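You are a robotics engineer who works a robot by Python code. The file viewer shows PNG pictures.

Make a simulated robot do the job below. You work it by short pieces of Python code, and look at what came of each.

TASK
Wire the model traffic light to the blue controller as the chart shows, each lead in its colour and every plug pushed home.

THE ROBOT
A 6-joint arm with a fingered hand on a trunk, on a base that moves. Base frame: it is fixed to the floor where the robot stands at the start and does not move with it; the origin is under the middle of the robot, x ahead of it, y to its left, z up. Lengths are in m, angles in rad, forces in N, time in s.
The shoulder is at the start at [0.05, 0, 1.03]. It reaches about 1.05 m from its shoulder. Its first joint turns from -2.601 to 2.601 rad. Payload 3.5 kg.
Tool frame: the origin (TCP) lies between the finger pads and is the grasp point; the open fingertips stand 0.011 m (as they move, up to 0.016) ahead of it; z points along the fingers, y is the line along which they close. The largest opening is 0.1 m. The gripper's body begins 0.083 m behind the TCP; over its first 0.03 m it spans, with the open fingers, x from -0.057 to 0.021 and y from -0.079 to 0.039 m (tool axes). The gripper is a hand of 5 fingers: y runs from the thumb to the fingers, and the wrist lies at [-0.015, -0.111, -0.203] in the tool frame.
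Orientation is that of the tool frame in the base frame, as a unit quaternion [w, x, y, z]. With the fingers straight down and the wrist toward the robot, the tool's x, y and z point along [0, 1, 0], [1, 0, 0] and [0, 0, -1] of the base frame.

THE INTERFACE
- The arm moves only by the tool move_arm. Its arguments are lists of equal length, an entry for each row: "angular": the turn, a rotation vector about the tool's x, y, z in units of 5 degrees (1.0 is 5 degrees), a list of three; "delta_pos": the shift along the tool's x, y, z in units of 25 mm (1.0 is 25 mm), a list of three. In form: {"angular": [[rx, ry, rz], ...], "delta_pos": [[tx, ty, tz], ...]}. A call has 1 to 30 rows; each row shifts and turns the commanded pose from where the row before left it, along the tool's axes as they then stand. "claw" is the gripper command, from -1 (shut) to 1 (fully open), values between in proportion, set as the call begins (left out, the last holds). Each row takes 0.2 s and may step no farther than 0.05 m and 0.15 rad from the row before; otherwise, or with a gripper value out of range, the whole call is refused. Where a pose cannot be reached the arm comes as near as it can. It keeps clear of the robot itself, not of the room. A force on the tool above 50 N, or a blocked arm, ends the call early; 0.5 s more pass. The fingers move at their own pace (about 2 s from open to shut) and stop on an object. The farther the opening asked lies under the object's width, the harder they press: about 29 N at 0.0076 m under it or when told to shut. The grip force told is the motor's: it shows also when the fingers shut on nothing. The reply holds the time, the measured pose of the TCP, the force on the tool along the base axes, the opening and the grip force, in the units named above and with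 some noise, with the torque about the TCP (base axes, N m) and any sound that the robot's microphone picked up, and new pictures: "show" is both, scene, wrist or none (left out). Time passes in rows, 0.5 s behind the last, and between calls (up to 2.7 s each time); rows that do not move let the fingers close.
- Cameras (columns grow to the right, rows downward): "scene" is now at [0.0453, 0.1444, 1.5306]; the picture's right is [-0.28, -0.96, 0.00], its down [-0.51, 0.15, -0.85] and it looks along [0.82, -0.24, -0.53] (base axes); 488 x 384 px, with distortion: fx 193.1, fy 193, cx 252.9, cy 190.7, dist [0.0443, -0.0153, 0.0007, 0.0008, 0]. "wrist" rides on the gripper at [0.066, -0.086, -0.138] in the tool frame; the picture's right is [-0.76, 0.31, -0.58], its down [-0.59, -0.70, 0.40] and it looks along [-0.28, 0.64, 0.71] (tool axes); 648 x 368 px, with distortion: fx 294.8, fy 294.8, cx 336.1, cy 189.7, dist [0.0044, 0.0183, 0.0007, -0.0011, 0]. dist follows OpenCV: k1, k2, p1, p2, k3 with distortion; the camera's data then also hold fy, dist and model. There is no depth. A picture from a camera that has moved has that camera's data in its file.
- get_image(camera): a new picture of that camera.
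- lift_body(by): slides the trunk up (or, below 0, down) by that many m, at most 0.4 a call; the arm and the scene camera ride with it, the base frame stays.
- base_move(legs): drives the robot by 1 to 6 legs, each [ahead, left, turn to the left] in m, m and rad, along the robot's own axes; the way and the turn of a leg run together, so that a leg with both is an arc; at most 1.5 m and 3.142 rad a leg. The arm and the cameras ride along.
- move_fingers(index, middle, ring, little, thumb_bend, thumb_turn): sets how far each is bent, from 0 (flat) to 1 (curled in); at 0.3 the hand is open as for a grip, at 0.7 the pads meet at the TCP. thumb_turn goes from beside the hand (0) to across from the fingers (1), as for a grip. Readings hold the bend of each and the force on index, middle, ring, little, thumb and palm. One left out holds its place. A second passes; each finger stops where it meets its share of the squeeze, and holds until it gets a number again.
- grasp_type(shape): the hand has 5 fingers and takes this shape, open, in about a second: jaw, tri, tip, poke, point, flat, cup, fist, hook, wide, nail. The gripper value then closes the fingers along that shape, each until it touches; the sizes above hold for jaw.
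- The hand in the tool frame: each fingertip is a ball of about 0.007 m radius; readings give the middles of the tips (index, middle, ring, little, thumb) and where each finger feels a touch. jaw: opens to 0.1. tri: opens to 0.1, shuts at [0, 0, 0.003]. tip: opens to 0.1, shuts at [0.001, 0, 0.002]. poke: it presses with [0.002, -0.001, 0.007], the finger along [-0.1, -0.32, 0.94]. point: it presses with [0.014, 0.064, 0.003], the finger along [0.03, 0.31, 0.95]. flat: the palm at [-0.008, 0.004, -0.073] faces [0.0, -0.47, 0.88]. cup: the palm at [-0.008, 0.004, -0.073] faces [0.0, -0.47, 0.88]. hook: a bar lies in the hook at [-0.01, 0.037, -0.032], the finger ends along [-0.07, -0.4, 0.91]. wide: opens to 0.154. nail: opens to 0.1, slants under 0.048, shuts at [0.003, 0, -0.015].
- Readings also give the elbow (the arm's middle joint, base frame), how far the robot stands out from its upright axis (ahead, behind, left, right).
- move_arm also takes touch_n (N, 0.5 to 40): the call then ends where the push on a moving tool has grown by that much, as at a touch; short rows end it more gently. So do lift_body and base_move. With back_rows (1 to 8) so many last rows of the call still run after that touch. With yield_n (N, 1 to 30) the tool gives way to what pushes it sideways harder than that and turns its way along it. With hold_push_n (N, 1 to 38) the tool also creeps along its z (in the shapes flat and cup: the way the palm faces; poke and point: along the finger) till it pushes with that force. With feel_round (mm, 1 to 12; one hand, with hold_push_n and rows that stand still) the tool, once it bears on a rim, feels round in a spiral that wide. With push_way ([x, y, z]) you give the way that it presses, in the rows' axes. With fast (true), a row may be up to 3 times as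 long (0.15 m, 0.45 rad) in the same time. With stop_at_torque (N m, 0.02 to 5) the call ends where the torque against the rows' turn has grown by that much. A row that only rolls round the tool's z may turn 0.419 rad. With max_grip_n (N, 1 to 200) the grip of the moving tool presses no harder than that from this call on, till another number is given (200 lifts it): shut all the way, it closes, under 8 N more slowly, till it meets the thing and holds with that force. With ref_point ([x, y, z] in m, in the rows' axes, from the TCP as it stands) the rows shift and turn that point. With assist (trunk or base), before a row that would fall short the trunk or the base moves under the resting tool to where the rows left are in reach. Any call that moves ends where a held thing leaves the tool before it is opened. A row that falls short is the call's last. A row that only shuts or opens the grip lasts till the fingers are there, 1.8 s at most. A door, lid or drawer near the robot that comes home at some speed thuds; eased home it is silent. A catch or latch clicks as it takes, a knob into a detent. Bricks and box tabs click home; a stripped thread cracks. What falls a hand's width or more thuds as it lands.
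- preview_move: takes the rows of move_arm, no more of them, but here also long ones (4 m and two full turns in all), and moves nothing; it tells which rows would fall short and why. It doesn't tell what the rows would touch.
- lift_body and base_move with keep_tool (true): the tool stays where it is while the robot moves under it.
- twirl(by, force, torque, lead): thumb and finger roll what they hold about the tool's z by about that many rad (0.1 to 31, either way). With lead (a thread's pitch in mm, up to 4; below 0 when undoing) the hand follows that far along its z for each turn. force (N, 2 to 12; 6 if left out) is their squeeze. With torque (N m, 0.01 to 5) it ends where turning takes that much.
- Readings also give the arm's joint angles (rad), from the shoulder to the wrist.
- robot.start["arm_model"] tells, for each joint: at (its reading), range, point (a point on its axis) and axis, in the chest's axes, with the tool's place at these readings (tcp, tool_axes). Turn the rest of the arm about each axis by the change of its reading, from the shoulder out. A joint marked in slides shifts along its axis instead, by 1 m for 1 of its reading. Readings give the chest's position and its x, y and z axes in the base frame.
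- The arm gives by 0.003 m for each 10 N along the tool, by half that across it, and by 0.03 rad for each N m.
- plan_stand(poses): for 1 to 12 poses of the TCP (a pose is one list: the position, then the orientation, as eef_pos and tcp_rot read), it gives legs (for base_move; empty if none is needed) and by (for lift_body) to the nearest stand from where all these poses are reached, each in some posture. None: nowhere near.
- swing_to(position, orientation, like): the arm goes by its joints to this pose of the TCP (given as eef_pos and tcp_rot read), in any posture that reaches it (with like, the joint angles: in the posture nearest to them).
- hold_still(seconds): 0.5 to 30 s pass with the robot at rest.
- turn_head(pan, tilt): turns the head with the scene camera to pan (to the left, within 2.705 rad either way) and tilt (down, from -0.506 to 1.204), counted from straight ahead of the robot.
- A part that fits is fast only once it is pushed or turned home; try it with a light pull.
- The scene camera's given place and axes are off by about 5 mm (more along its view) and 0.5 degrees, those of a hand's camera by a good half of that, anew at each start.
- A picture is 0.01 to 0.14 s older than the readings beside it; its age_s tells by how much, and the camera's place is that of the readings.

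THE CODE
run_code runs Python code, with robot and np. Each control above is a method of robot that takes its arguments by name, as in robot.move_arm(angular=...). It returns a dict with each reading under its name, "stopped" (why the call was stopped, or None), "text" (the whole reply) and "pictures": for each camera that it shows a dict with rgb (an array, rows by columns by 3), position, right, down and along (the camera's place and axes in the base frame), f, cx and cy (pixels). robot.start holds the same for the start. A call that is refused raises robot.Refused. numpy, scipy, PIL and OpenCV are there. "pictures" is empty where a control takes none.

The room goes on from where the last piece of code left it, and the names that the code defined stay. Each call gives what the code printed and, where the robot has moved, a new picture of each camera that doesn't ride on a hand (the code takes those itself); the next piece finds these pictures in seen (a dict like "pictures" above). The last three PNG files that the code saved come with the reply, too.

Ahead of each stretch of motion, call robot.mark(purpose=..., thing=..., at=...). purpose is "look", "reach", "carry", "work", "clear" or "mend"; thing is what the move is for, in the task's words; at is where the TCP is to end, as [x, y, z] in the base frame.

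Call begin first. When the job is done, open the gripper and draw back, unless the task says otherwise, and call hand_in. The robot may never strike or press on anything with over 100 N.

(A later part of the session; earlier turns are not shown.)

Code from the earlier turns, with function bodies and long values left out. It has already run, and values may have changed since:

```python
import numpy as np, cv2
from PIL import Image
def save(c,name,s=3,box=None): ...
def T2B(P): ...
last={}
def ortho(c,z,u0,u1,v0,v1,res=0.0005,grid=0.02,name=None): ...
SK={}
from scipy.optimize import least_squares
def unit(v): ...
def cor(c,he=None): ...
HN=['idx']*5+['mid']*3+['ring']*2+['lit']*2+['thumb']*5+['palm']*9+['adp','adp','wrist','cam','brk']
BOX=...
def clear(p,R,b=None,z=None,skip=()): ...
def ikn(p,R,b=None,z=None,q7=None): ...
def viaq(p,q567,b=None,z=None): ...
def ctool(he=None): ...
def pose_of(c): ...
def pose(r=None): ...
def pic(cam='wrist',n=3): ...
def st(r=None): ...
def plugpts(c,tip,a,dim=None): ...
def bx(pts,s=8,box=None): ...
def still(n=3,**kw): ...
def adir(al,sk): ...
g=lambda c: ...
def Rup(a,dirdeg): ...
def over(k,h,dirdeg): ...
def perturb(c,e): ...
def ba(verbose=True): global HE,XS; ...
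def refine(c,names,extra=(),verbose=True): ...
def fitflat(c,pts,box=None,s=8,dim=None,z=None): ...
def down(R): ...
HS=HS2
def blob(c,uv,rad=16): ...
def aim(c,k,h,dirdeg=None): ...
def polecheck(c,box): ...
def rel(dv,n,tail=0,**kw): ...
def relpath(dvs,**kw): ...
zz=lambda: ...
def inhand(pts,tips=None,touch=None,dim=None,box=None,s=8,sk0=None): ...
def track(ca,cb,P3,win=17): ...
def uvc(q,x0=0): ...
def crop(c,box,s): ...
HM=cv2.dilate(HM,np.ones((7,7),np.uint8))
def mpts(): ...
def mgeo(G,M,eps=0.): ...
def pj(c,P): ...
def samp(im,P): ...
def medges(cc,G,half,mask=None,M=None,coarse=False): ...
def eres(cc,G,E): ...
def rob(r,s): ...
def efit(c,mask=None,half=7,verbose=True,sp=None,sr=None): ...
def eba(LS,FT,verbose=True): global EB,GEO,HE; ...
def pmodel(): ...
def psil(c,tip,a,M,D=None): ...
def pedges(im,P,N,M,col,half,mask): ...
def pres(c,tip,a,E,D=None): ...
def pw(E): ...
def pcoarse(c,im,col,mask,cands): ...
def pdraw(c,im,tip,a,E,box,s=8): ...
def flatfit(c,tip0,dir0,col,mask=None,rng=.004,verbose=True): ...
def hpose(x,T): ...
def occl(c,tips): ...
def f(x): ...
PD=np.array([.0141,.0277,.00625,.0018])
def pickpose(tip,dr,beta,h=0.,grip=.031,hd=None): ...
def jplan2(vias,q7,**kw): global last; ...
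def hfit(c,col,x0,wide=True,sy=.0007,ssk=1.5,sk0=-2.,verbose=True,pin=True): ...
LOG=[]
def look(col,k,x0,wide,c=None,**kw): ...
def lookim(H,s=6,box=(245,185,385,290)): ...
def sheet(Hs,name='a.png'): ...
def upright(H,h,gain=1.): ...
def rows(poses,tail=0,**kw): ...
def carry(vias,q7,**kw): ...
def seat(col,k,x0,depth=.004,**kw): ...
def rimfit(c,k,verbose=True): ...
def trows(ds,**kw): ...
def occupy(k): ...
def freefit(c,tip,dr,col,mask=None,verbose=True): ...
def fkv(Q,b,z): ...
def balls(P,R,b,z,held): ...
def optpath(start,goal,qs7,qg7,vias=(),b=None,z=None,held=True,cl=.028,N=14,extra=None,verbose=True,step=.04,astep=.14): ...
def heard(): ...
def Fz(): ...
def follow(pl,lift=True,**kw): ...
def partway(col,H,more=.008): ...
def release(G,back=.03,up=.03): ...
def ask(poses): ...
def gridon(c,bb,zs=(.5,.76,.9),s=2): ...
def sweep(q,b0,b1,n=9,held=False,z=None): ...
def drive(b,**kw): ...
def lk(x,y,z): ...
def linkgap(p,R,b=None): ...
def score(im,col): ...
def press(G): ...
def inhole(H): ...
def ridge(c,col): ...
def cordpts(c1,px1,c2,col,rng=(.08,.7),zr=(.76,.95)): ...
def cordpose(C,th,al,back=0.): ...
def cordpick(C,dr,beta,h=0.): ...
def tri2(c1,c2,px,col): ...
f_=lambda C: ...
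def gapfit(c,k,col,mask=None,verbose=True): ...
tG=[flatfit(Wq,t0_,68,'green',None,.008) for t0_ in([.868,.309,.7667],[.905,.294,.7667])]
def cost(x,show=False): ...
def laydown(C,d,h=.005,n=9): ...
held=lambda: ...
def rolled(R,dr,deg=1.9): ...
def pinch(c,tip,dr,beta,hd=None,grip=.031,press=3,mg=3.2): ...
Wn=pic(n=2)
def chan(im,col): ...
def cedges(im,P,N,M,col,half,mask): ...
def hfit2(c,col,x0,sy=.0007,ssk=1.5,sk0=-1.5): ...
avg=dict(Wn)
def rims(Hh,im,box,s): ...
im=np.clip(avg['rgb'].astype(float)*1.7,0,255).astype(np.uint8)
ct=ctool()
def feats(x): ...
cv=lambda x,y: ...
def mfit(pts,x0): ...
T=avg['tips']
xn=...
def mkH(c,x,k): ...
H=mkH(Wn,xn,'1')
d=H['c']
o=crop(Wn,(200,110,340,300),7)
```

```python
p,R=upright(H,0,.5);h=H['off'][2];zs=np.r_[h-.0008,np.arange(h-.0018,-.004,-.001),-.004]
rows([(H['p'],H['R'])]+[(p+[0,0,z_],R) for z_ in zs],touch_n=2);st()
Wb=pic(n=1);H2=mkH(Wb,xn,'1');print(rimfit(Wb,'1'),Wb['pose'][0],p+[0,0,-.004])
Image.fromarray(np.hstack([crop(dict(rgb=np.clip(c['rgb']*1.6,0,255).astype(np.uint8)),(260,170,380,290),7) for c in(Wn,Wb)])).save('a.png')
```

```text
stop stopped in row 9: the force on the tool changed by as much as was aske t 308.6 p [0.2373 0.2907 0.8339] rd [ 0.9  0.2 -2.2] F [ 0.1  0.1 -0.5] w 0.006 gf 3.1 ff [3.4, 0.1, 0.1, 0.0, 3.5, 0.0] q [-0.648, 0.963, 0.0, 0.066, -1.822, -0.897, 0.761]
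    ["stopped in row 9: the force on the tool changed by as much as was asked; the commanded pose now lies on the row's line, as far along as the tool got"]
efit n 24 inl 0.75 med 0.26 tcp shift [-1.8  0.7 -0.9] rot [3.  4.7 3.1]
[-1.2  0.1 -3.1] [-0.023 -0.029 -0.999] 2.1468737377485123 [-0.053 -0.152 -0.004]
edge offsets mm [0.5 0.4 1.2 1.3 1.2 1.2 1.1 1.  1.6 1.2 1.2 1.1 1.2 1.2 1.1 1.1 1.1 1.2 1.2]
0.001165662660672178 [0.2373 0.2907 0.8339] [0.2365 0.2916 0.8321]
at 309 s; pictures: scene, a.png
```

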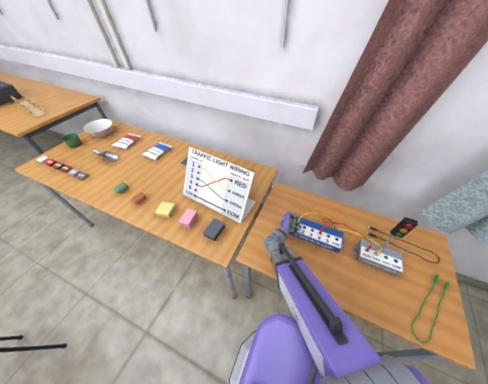

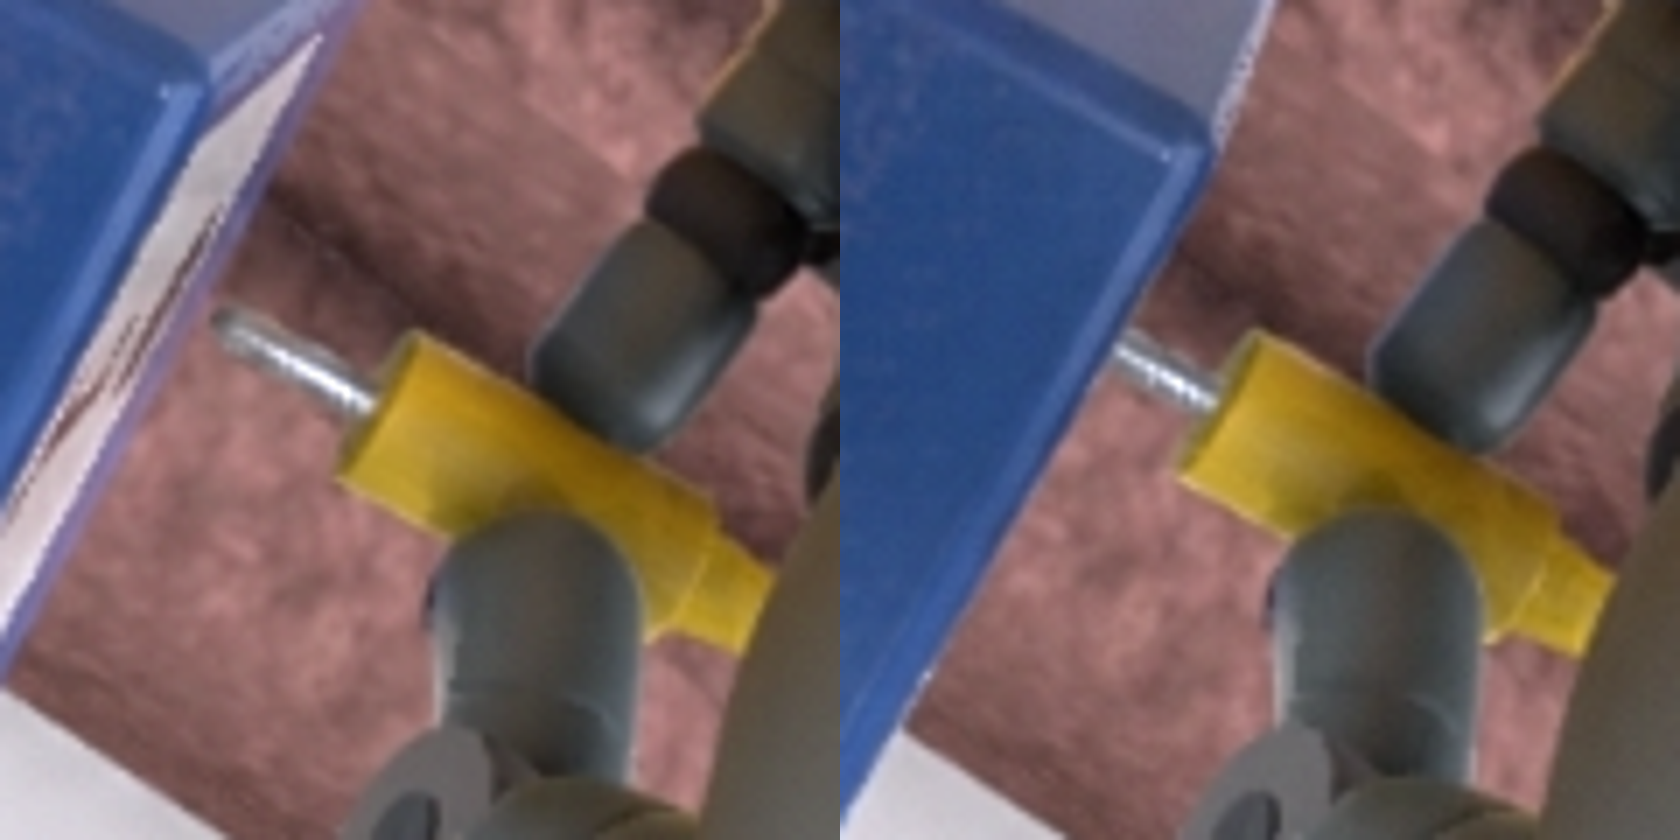

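```python
H2['off'][2]=-.0034
G=partway('yellow',H2,.0085);st()
Wc=G['c'];print(rimfit(Wc,'1'))
Image.fromarray(pdraw(ct,np.clip(Wc['rgb']*1.6,0,255).astype(np.uint8),G['tip'],G['a'],G['E'],(260,170,400,300),9)).save('a.png');save(Wc,'b.png',2)
```

```text
stop None t 309.9 p [0.2365 0.2917 0.8258] rd [ 0.3 -0.5 -1.3] F [0.3 0.7 4.7] w 0.0056 gf 7.0 ff [5.9, 0.0, 0.0, 0.1, 5.7, 0.0] q [-0.651, 0.951, 0.0, 0.072, -1.827, -0.902, 0.775]
hfit tip [ 36.2  -9.  -23.2] grip,out,side [35.1 -1.  -0.2] al,sk [103.1 -14.2] n [44 10  5  0  0] res [-0.03, 0.08, 0.11, None, None] inl 0.73
  gap 10.8 dz 1.1 xy [ -5.5 -16.7] axis [-0.177 -0.475 -0.862]
stop None t 311.3 p [0.2401 0.2936 0.8326] rd [ 2.1  1.2 -2. ] F [-0.1  0.1  0.7] w 0.022 gf 0.0 ff [0.0, 0.1, 0.1, 0.0, 0.0, 0.0] q [-0.641, 0.962, 0.0, 0.068, -1.829, -0.89, 0.764]
edge offsets mm [0.4 3.2 1.2 1.1 1.1 1.1 1.  1.  1.5 1.1 1.1 1.1 1.  1.2 1.2 2.  1.2 1.1 1.1]
0.0011418394608860801
at 311 s; pictures: scene, a.png, b.png
```

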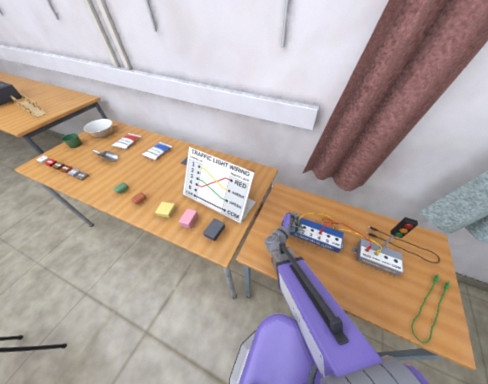

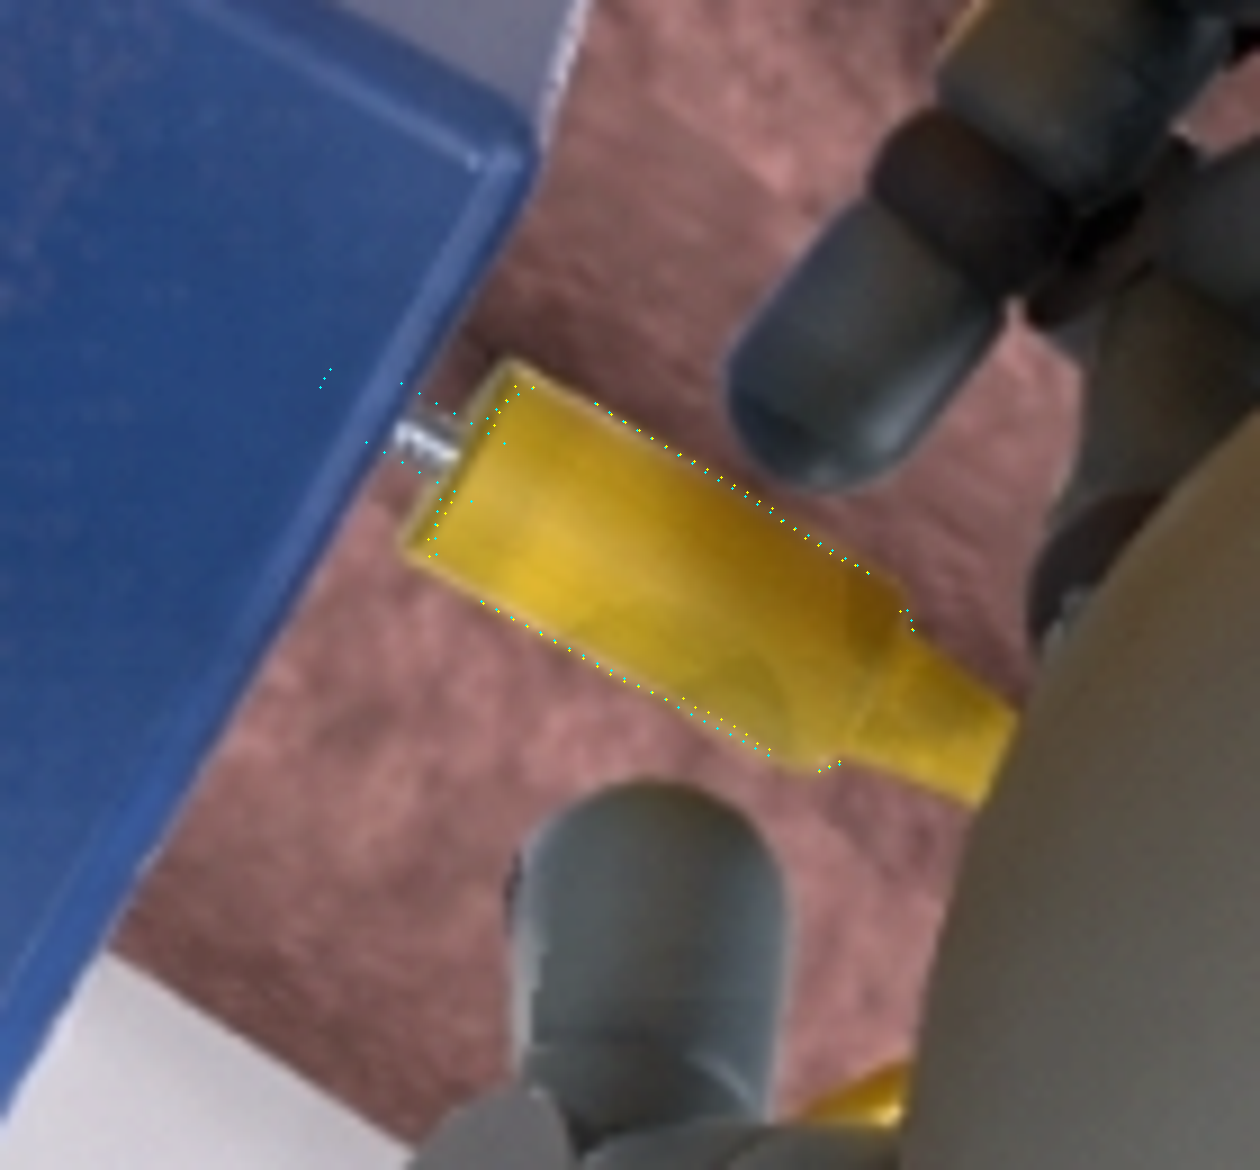

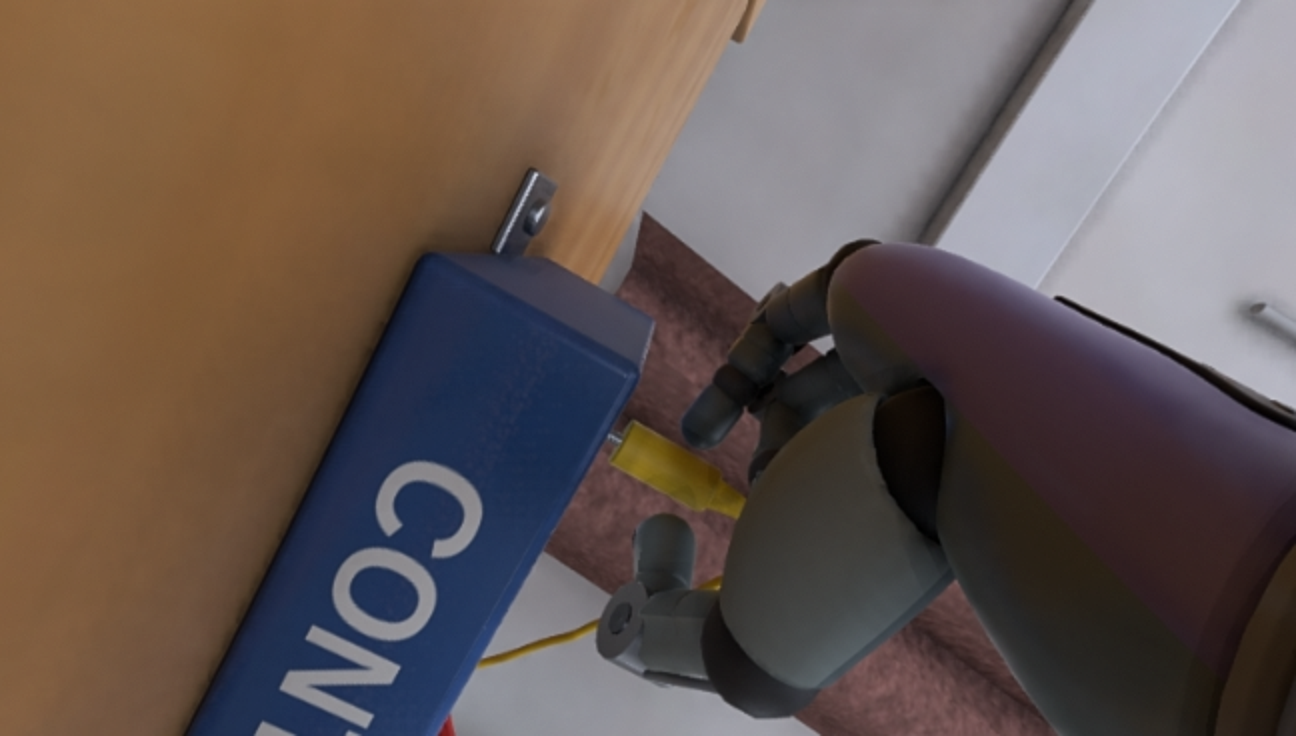

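```python
def press(G):
    dn=G['dn'];still(1,claw=-1,max_grip_n=18)
    if last['gripper_force']<12: still(2)
    st();L=G['gap']+.0054;n=int(np.ceil(L/.0015))
    trows([dn*L/n]*n,touch_n=15);st();snap=bool(heard());G['c1']=pic(n=1)
    if snap:
        L=(Fz()+2.5)/1.9/1000+.0024;trows([-dn*L/3]*3+[0*dn]*2);st();G['c2']=pic(n=1)
    return snap
def standfit(c,k,gap):
    p,R=cor(c)['pose'];M=p+R@((c['tips'][0]+c['tips'][4])/2);return M-SK[k]
Wc=pic(n=3);p,R=Wc['pose'];sh_=H2['p']-Wb['pose'][0];M=p+sh_+R@((Wc['tips'][0]+Wc['tips'][4])/2);dv=SK['1']-M
print(sh_,'out',dv@(R@G['ow'])*1000,'side',dv@R[:,1]*1000,'h',dv[2]*1000)
T=Wc['tips'];cv=lambda x,y:np.array([260+x/9-.5,170+y/9-.5])
xg=mfit([(275,352),(513,362),(402,548),(468,462),(447,449),(905,590),(805,772),(878,695)],np.array([.036,.0,.0,77,0]))
```

```text
[-0.0018  0.0007 -0.0009] out 0.38981175911509824 side -0.980492450342836 h -26.796206080423325
[36.4  1.9 -5.9] [34.2  1.8  1.6] [78.4  0.9] [[-2.2, -1.3], [0.1, 0.5], [0.7, 0.2], [0.3, 0.1], [0.6, 0.4], [-0.4, 0.2], [-0.3, 0.1], [-0.1, 0.1]]
at 311 s; pictures: none, as the robot has not moved
```

```python
G['gap']=.0055;robot.mark(purpose='work',thing='push yellow plug home in socket 1',at=T2B(pose()[0]+[0,0,-.008]).tolist())
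print(press(G))
ims=[crop(dict(rgb=np.clip(G[k_]['rgb']*1.6,0,255).astype(np.uint8)),(270,170,390,290),7) for k_ in('c1','c2') if k_ in G]
Image.fromarray(np.hstack(ims)).save('a.png')
```

```text
stop None t 312.8 p [0.2398 0.2936 0.8329] rd [ 2.1  1.3 -2.1] F [-0.1  0.3  0.2] w 0.0054 gf 18.0 ff [16.4, 0.0, 0.0, 0.0, 15.1, 0.1] q [-0.641, 0.962, 0.0, 0.068, -1.829, -0.892, 0.766]
stop None t 314.7 p [0.2401 0.294  0.8256] rd [ 0.1 -1.  -2.9] F [-1.2  1.9  9.9] w 0.0058 gf 18.0 ff [18.7, 0.1, 0.0, 0.0, 16.5, 0.0] q [-0.641, 0.951, 0.0, 0.072, -1.838, -0.895, 0.782]
    ['heard: snap']
stop None t 315.8 p [0.2401 0.2931 0.828 ] rd [ 0.1  0.3 -1.2] F [-0.6 -0.2 -2.7] w 0.0056 gf 18.0 ff [16.5, 0.1, 0.0, 0.0, 16.8, 0.1] q [-0.641, 0.955, 0.0, 0.07, -1.834, -0.894, 0.771]
True
at 316 s; pictures: scene, a.png
```

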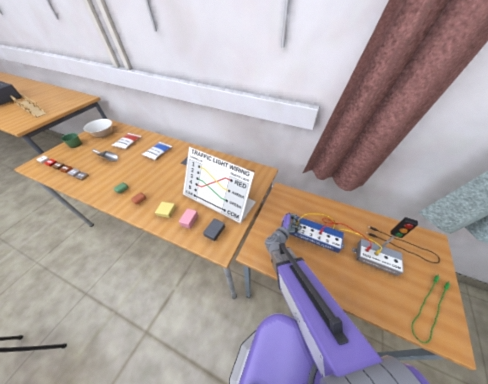

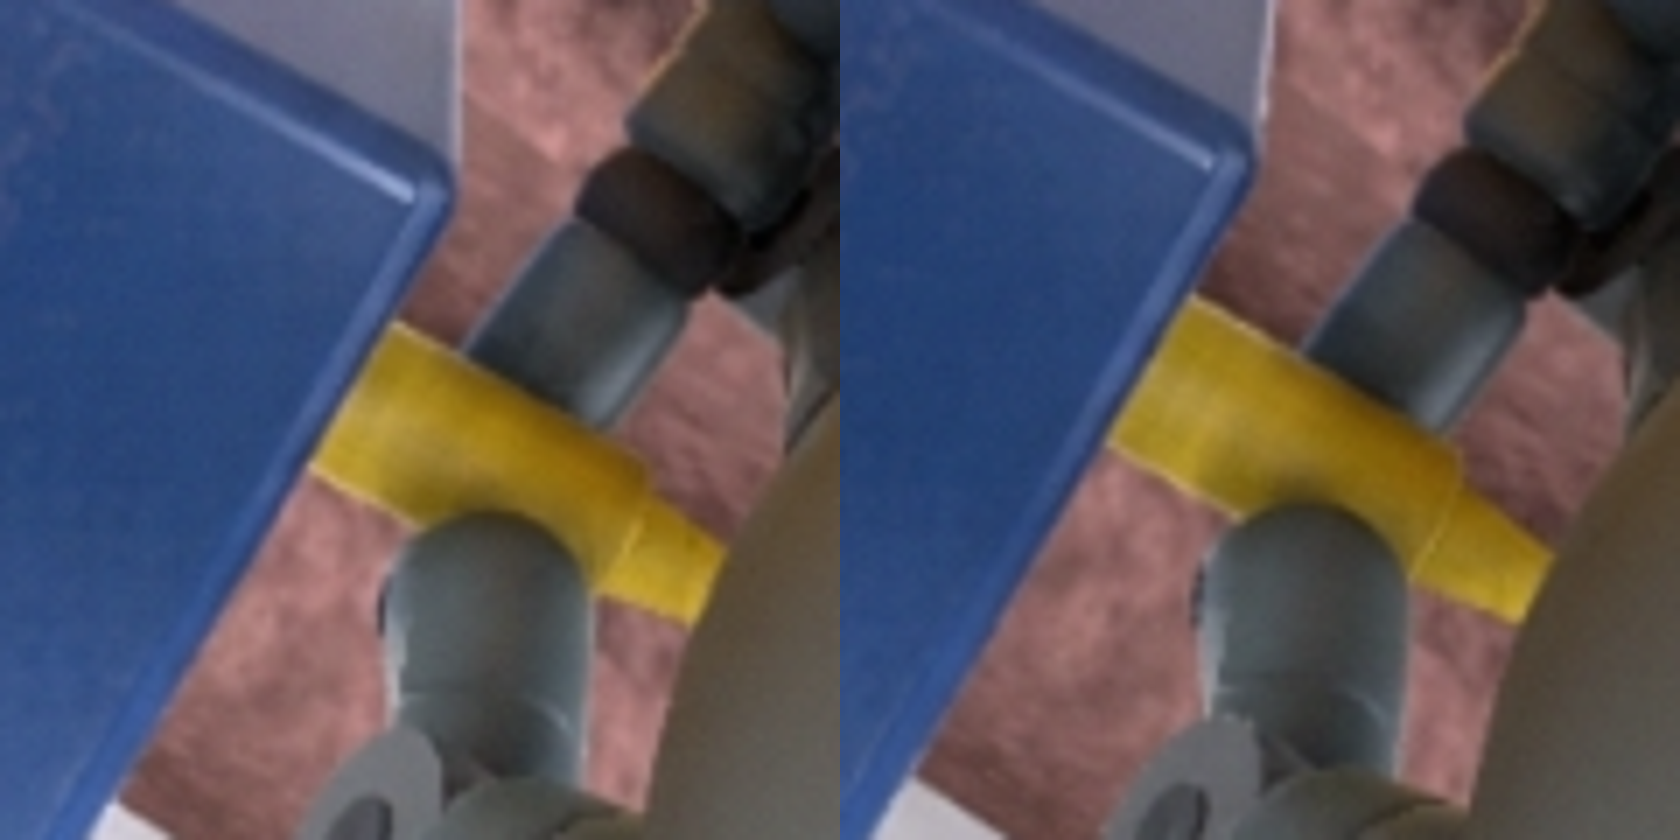

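```python
r=release(G,.04,.045);st();occupy('1')
Wn=pic(n=3);save(Wn,'a.png',2);Sn=pic('scene',n=4);save(Sn,'b.png',7,(270,180,470,350))
```

```text
stop None t 318.1 p [0.208  0.2684 0.8775] rd [ 1.7 -0.9 -1.3] F [-1.  -1.5 -0.1] w 0.0242 gf 0.1 ff [0.1, 0.0, 0.0, 0.0, 0.0, 0.0] q [-0.73, 1.033, 0.0, 0.044, -1.714, -0.949, 0.658]
at 318 s; pictures: scene, a.png, b.png
```

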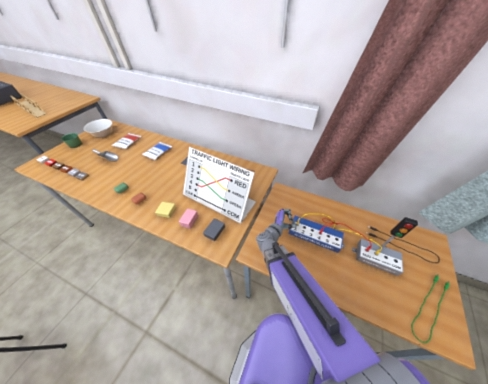

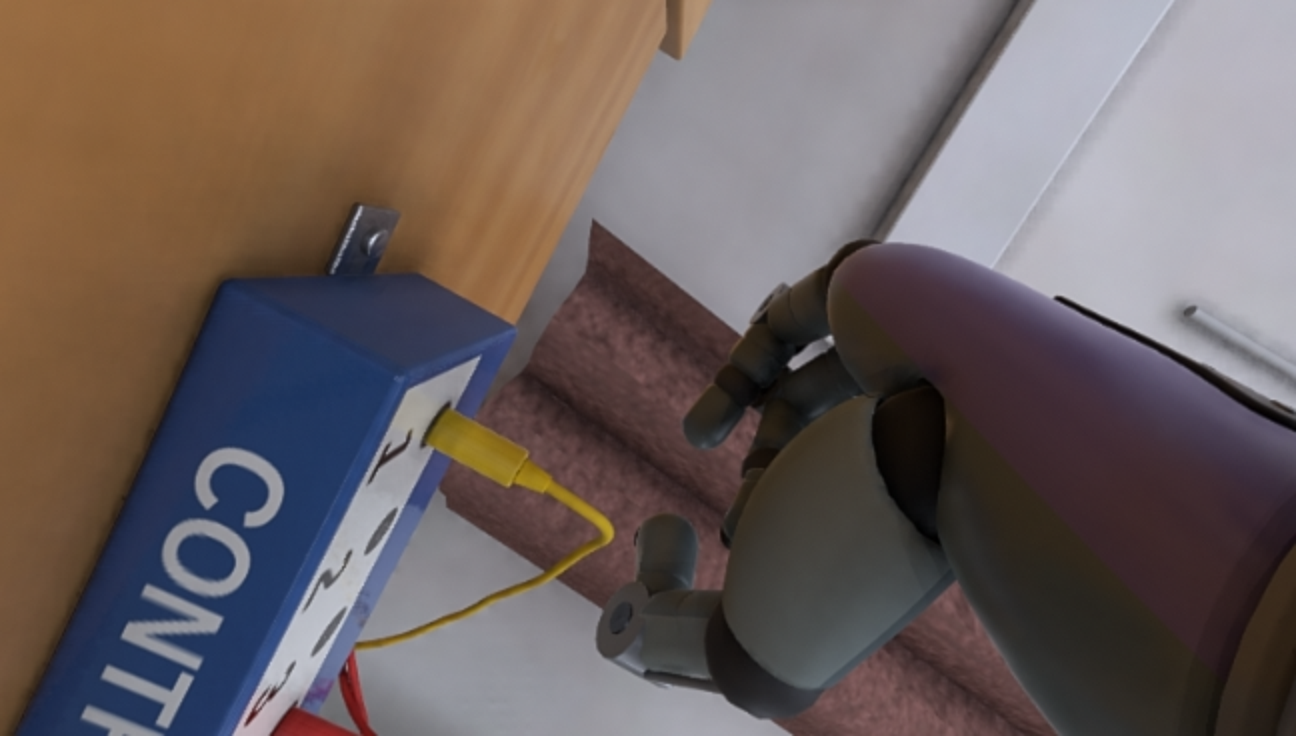

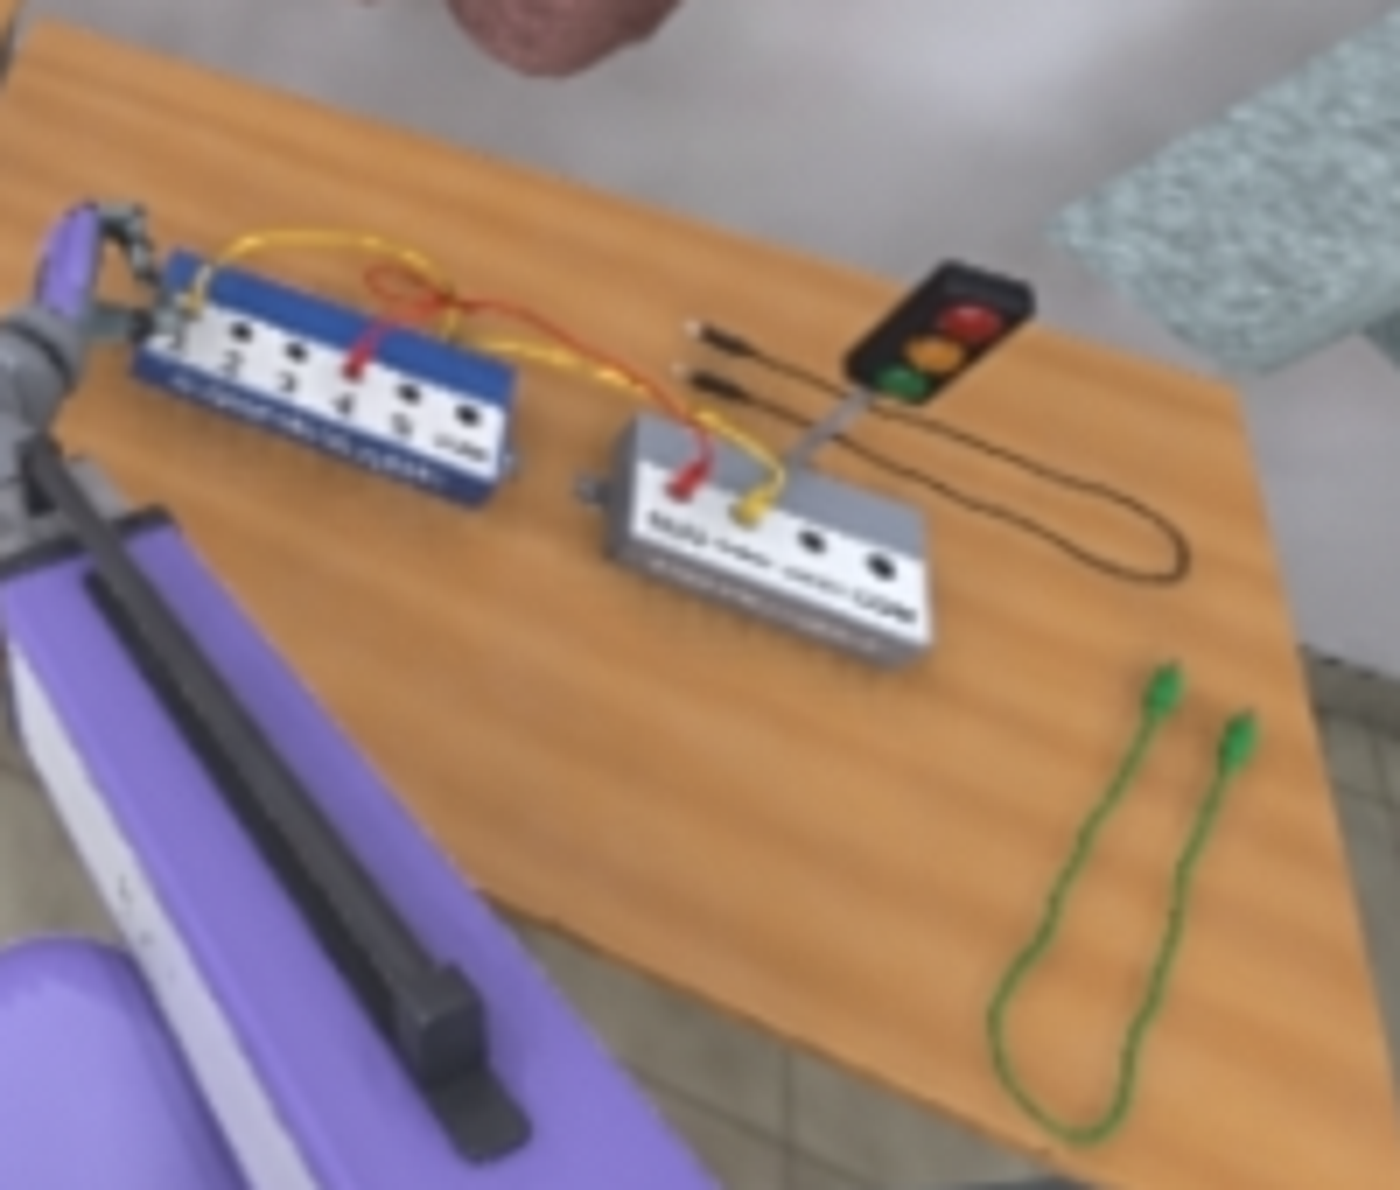

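```python
print([(n_,h_.round(3).tolist()) for n_,h_ in zip(HN,HS)])
Wq=efit(Wn)
cp=cordpts(Wq,[(283,250),(295,258),(304,267),(290,276),(272,288),(245,299),(215,314),(190,322)],Sn,'yellow',zr=(.77,.92))
ortho(Sn,.85,.15,.75,.2,.5,res=.0006,grid=.05,name='a.png');
```

```text
[('idx', [0.004, 0.012, -0.015, 0.008]), ('idx', [0.004, 0.027, -0.025, 0.008]), ('idx', [0.006, 0.043, -0.04, 0.009]), ('idx', [0.008, 0.034, -0.057, 0.01]), ('idx', [0.01, 0.022, -0.075, 0.014]), ('mid', [-0.011, 0.028, -0.033, 0.009]), ('mid', [-0.011, 0.003, -0.028, 0.008]), ('mid', [-0.009, -0.01, -0.028, 0.007]), ('ring', [-0.028, 0.024, -0.035, 0.009]), ('ring', [-0.026, 0.0, -0.033, 0.008]), ('lit', [-0.045, 0.018, -0.045, 0.009]), ('lit', [-0.039, 0.0, -0.04, 0.008]), ('thumb', [0.003, -0.014, -0.015, 0.008]), ('thumb', [0.003, -0.04, -0.022, 0.011]), ('thumb', [0.003, -0.044, -0.045, 0.012]), ('thumb', [0.002, -0.038, -0.068, 0.018]), ('thumb', [0.0, -0.035, -0.09, 0.022]), ('palm', [0.002, 0.012, -0.085, 0.022]), ('palm', [0.002, -0.012, -0.105, 0.022]), ('palm', [0.002, -0.035, -0.115, 0.022]), ('palm', [-0.017, 0.012, -0.085, 0.022]), ('palm', [-0.017, -0.012, -0.105, 0.022]), ('palm', [-0.017, -0.035, -0.115, 0.022]), ('palm', [-0.036, 0.012, -0.085, 0.022]), ('palm', [-0.036, -0.012, -0.105, 0.022]), ('palm', [-0.036, -0.035, -0.115, 0.022]), ('adp', [-0.015, -0.055, -0.13, 0.035]), ('adp', [-0.015, -0.08, -0.16, 0.04]), ('wrist', [-0.015, -0.111, -0.203, 0.054]), ('cam', [0.069, -0.092, -0.145, 0.018]), ('brk', [0.04, -0.085, -0.15, 0.014])]
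efit n 116 inl 0.97 med 0.07 tcp shift [ 0.3  0.4 -1.8] rot [-2.6  0.6  0.3]
[283 250] [[0.189, 0.197, 0.848], [0.225, 0.274, 0.851], [0.253, 0.332, 0.854], [0.256, 0.34, 0.854]]
[295 258] [[0.189, 0.195, 0.853], [0.225, 0.272, 0.86], [0.25, 0.324, 0.864]]
[304 267] [[0.189, 0.193, 0.856], [0.225, 0.267, 0.866], [0.25, 0.316, 0.873]]
[290 276] [[0.192, 0.191, 0.854], [0.23, 0.26, 0.861], [0.272, 0.336, 0.869]]
[272 288] [[0.197, 0.189, 0.851], [0.243, 0.261, 0.856], [0.299, 0.352, 0.863]]
[245 299] [[0.2, 0.183, 0.845], [0.236, 0.233, 0.846], [0.252, 0.255, 0.846], [0.339, 0.377, 0.846]]
[215 314] [[0.273, 0.261, 0.835], [0.376, 0.385, 0.827]]
[190 322] [[0.291, 0.268, 0.824], [0.398, 0.387, 0.808]]
at 318 s; pictures: a.png
```

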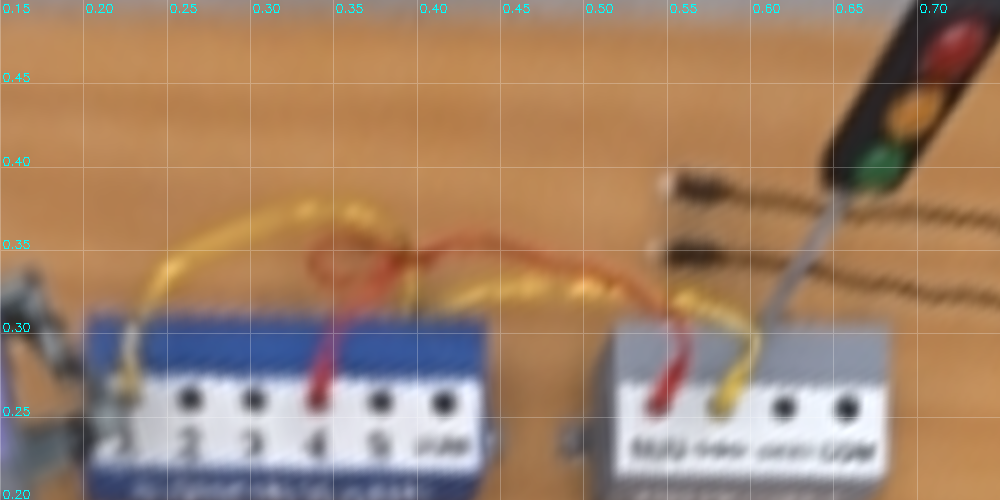

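```python
for k_ in('archY','archR','arch4','loopR'): BOX.pop(k_)
def addcord(nm,pts,r=.005):
    pts=np.array(pts)
    for i in range(len(pts)-1): BOX['%s%d'%(nm,i)]=((np.minimum(pts[i],pts[i+1])-r).tolist(),(np.maximum(pts[i],pts[i+1])+r).tolist())
addcord('y1_',[(.2274,.2833,.84),(.23,.29,.862),(.25,.316,.876),(.272,.336,.869),(.30,.352,.863),(.34,.377,.846),(.40,.387,.80)])
addcord('r4_',[(.3474,.282,.84),(.349,.288,.868),(.36,.315,.882),(.385,.35,.86),(.42,.39,.80)])
addcord('rR_',[(.5623,.279,.84),(.558,.284,.868),(.535,.30,.882),(.50,.325,.865),(.44,.37,.81)])
addcord('yA_',[(.6023,.2786,.84),(.598,.285,.868),(.575,.305,.88),(.53,.335,.85),(.45,.35,.79)])
HS0=HS.copy();HSo=HS.copy()
for i,dy in((0,.0075),(1,.007),(2,.005),(12,-.0065),(13,-.005),(14,-.003)): HSo[i,1]+=dy
def clo(p,R,b=None,skip=('ctrl','tlb','table')):
    global HS
    HS=HSo
    try: return clear(p,R,b,skip=skip)
    finally: HS=HS0
for k_,ths,bs in(('3',(35,45,55,65,75),[(.43,-.325,90),(.55,-.36,90),(.62,-.36,90)]),('GRN',(100,110,118,126),[(.55,-.36,90),(.62,-.36,90),(.7,-.36,90)]),('COM',(30,45,60,110,125),[(.55,-.36,90),(.7,-.36,90)])):
    for th in ths:
        p,R=over(k_,-.009,th);print(k_,th,clo(p,R,bs[0])[:3],[ (ikn(p,R,b)[3:].round(2).tolist()) for b in bs])
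```

```text
3 35 [(0.002, 'y1_0', 'idx'), (0.003, 'plug1', 'idx'), (0.005, 'y1_1', 'palm')] [[0.03, -1.82, -0.77, 0.87], [0.11, -1.62, -0.9, 0.72], [0.15, -1.54, -0.99, 0.67]]
3 45 [(0.008, 'y1_0', 'idx'), (0.008, 'y1_1', 'idx'), (0.009, 'plug1', 'idx')] [[0.01, -2.08, -0.6, 1.02], [0.09, -1.78, -0.72, 0.78], [0.13, -1.67, -0.81, 0.71]]
3 55 [(0.009, 'y1_0', 'idx'), (0.01, 'plug1', 'idx'), (0.011, 'y1_1', 'idx')] [[-0.0, -2.49, -0.46, 1.32], [0.07, -2.01, -0.54, 0.92], [0.1, -1.84, -0.62, 0.8]]
3 65 [(0.009, 'plug4', 'thumb'), (0.009, 'y1_0', 'idx'), (0.01, 'plug1', 'idx')] [[-0.01, -3.1, -0.4, 1.8], [0.06, -2.42, -0.39, 1.23], [0.09, -2.13, -0.44, 0.99]]
3 75 [(0.003, 'plug4', 'thumb'), (0.005, 'r4_0', 'thumb'), (0.012, 'y1_0', 'idx')] [[-0.01, 2.56, -0.45, 2.3], [0.05, -3.12, -0.32, 1.82], [0.08, -2.67, -0.31, 1.43]]
GRN 100 [(0.004, 'plugAMB', 'idx'), (0.006, 'yA_0', 'idx'), (0.015, 'yA_1', 'ring')] [[0.1, 1.44, -1.23, 2.93], [0.07, 1.51, -1.12, 2.91], [0.06, 1.62, -0.97, 2.88]]
GRN 110 [(0.009, 'plugAMB', 'idx'), (0.012, 'yA_0', 'idx'), (0.019, 'yA_1', 'ring')] [[0.13, 1.34, -1.4, 2.92], [0.1, 1.41, -1.29, 2.92], [0.08, 1.49, -1.15, 2.92]]
GRN 118 [(0.011, 'plugAMB', 'idx'), (0.013, 'yA_0', 'idx'), (0.022, 'yA_1', 'ring')] [[0.15, 1.28, -1.53, 2.91], [0.13, 1.33, -1.42, 2.92], [0.11, 1.4, -1.29, 2.92]]
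GRN 126 [(0.013, 'plugAMB', 'idx'), (0.016, 'yA_0', 'idx'), (0.026, 'yA_1', 'ring')] [[0.18, 1.21, -1.65, 2.89], [0.15, 1.26, -1.55, 2.9], [0.13, 1.33, -1.42, 2.92]]
COM 30 [(-0.002, 'r4_0', 'idx'), (-0.001, 'plug4', 'idx'), (0.001, 'r4_1', 'palm')] [[0.07, -1.72, -0.82, 0.79], [0.14, -1.53, -1.03, 0.68]]
COM 45 [(0.009, 'plug4', 'idx'), (0.009, 'r4_0', 'idx'), (0.013, 'r4_2', 'mid')] [[0.04, -2.07, -0.56, 0.99], [0.1, -1.72, -0.76, 0.75]]
COM 60 [(0.01, 'plug4', 'idx'), (0.01, 'r4_0', 'idx'), (0.018, 'r4_1', 'idx')] [[0.02, -2.8, -0.37, 1.55], [0.07, -2.08, -0.49, 0.97]]
COM 110 [(0.022, 'rR_3', 'thumb'), (0.025, 'rR_2', 'thumb'), (0.032, 'yA_3', 'thumb')] [[0.08, 1.56, -1.04, 2.91], [0.09, 1.74, -0.77, 2.9]]
COM 125 [(0.01, 'rR_3', 'thumb'), (0.015, 'rR_2', 'thumb'), (0.016, 'rR_1', 'adp')] [[0.12, 1.4, -1.3, 2.93], [0.12, 1.53, -1.05, 2.97]]
at 318 s; pictures: none, as the robot has not moved
```

```python
bG=(.75,-.36,90);ang=np.linspace(0,2*np.pi,40);FP=np.c_[bG[0]+.36*np.cos(ang),bG[1]+.36*np.sin(ang),0*ang];ims=[]
for k_,c in list(globals().items()):
    if isinstance(c,dict) and 'rgb' in c and 'pose' in c and 'along' in c:
        ok=((FP-c['position'])@c['along'])>.2
        if ok.sum()<5: continue
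        q=pj(c,FP[ok]);h_,w_=c['rgb'].shape[:2];ins=(q[:,0]>0)&(q[:,0]<w_)&(q[:,1]>0)&(q[:,1]<h_)
        if ins.sum()>5: ims.append((int((ins&(FP[ok,0]>.8)).sum()),k_,c,q[ins]))
ims.sort(key=lambda x:-x[0]);print([(a,b) for a,b,_,_ in ims])
out=[]
for _,k_,c,q in ims[:6]:
    o=np.zeros((384,648,3),np.uint8);o[:c['rgb'].shape[0],:c['rgb'].shape[1]]=c['rgb']
    for p_ in q: cv2.circle(o,tuple(p_.astype(int)),2,(0,255,255),-1)
    cv2.putText(o,k_,(5,20),0,.7,(255,255,0),2);out.append(o)
while len(out)<6: out.append(out[0]*0)
Image.fromarray(np.vstack([np.hstack(out[i:i+2]) for i in(0,2,4)])).save('a.png')
for nm,(p,R) in dict(gA=pickpose(tG[0][0],65.3,23.5),gB=pickpose(tG[1][0],65.5,23.5),GRN=over('GRN',-.009,118),s3=over('3',-.009,55),COM=over('COM',-.009,55),COMt=over('COMt',-.009,120),kB=pickpose([.576,.449,.767],175,23.5,hd=183)).items():
    print(nm,ikn(p,R,bG).round(2),linkgap(p,R,bG),clo(p,R,bG,skip=('table',))[:3])
```

```text
[(18, 'W13'), (18, 'W14'), (18, 'W15'), (18, 'W16'), (18, 'W17'), (18, 'b_'), (18, 'W20'), (18, 'W21'), (18, 'W22'), (18, 'W23'), (18, 'W24'), (18, 'W25'), (18, 'W26'), (18, 'W'), (18, 'W22f'), (18, 'W23f'), (18, 'Wd'), (18, 'W1_'), (18, 'c2'), (13, 'W19'), (12, 'W18'), (10, 'W1'), (8, 'S4'), (7, 'W3'), (7, 'W4'), (7, 'W5'), (7, 'W6'), (4, 'W2'), (4, 'W7'), (3, 'S5'), (3, 'Sn'), (2, 'S9'), (2, 'S10'), (2, 'S_'), (1, 'S6'), (1, 'S7'), (1, 'S8')]
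gA [-0.05  1.11  0.    0.14 -0.8  -1.24  2.52] 0.023 [(0.036, 'head', 'wrist'), (0.058, 'pole', 'wrist'), (0.06, 'tlb', 'adp')]
gB [ 0.01  1.1   0.    0.13 -0.82 -1.19  2.48] 0.065 [(0.076, 'head', 'wrist'), (0.081, 'tlb', 'adp'), (0.098, 'pole', 'wrist')]
GRN [ 0.14  1.03  0.    0.1   1.45 -1.21  2.93] 0.146 [(0.011, 'plugAMB', 'idx'), (0.013, 'tlb', 'thumb'), (0.013, 'yA_0', 'idx')]
s3 [-0.86  1.11  0.    0.18 -1.65 -0.76  0.65] 0.317 [(0.009, 'y1_0', 'idx'), (0.01, 'plug1', 'idx'), (0.011, 'y1_1', 'idx')]
COM [-0.71  1.04  0.    0.11 -1.82 -0.63  0.78] 0.236 [(0.01, 'plug4', 'idx'), (0.01, 'r4_0', 'idx'), (0.014, 'ctrl', 'thumb')]
COMt [ 0.23  1.04  0.    0.11  1.39 -1.31  2.92] 0.192 [(0.015, 'tlb', 'thumb'), (0.047, 'plugAMB', 'idx'), (0.048, 'yA_0', 'idx')]
kB [-0.07  1.17  0.    0.23  0.61 -0.57 -0.26] 0.012 [(0.007, 'head', 'wrist'), (0.016, 'pole', 'cam'), (0.022, 'yA_2', 'cam')]
at 318 s; pictures: a.png
```

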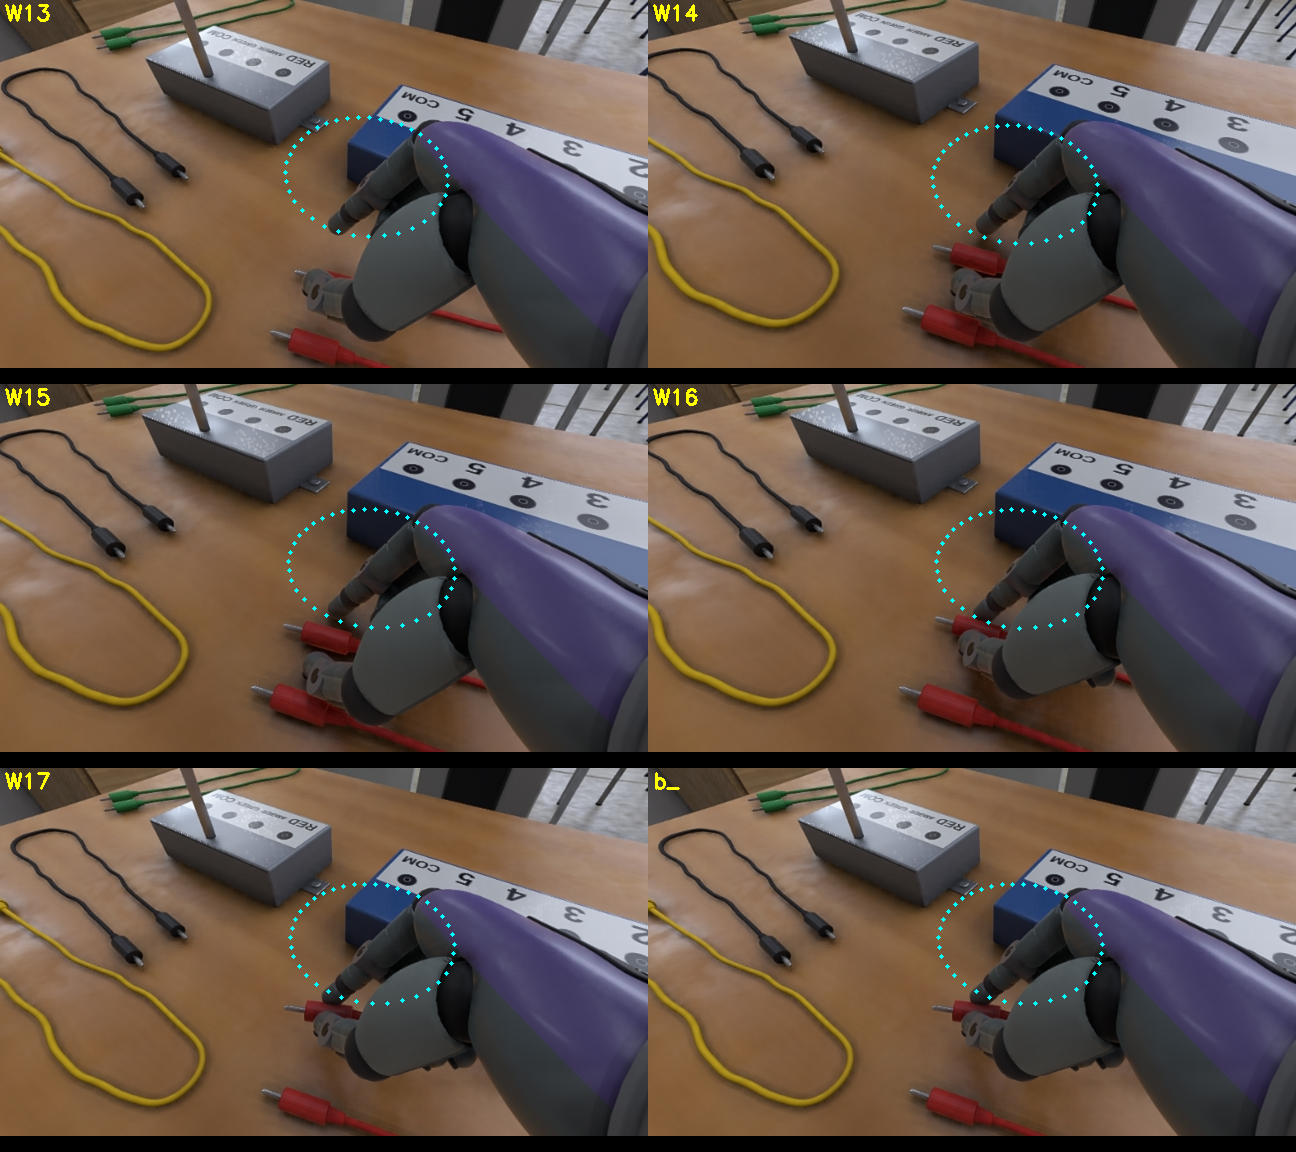

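```python
out=[]
for k_ in('W1','S4','W3','W2','S5','Sn'):
    c=globals()[k_];ok=((FP-c['position'])@c['along'])>.2;q=pj(c,FP[ok])
    o=np.zeros((384,648,3),np.uint8);o[:c['rgb'].shape[0],:c['rgb'].shape[1]]=c['rgb']
    for p_ in q:
        if abs(p_).max()<2000: cv2.circle(o,tuple(p_.astype(int)),2,(0,255,255),-1)
    cv2.putText(o,k_,(5,20),0,.7,(255,255,0),2);out.append(o)
Image.fromarray(np.vstack([np.hstack(out[i:i+2]) for i in(0,2,4)])).resize((1620,1440)).save('a.png')
```

```text
at 318 s; pictures: a.png
```

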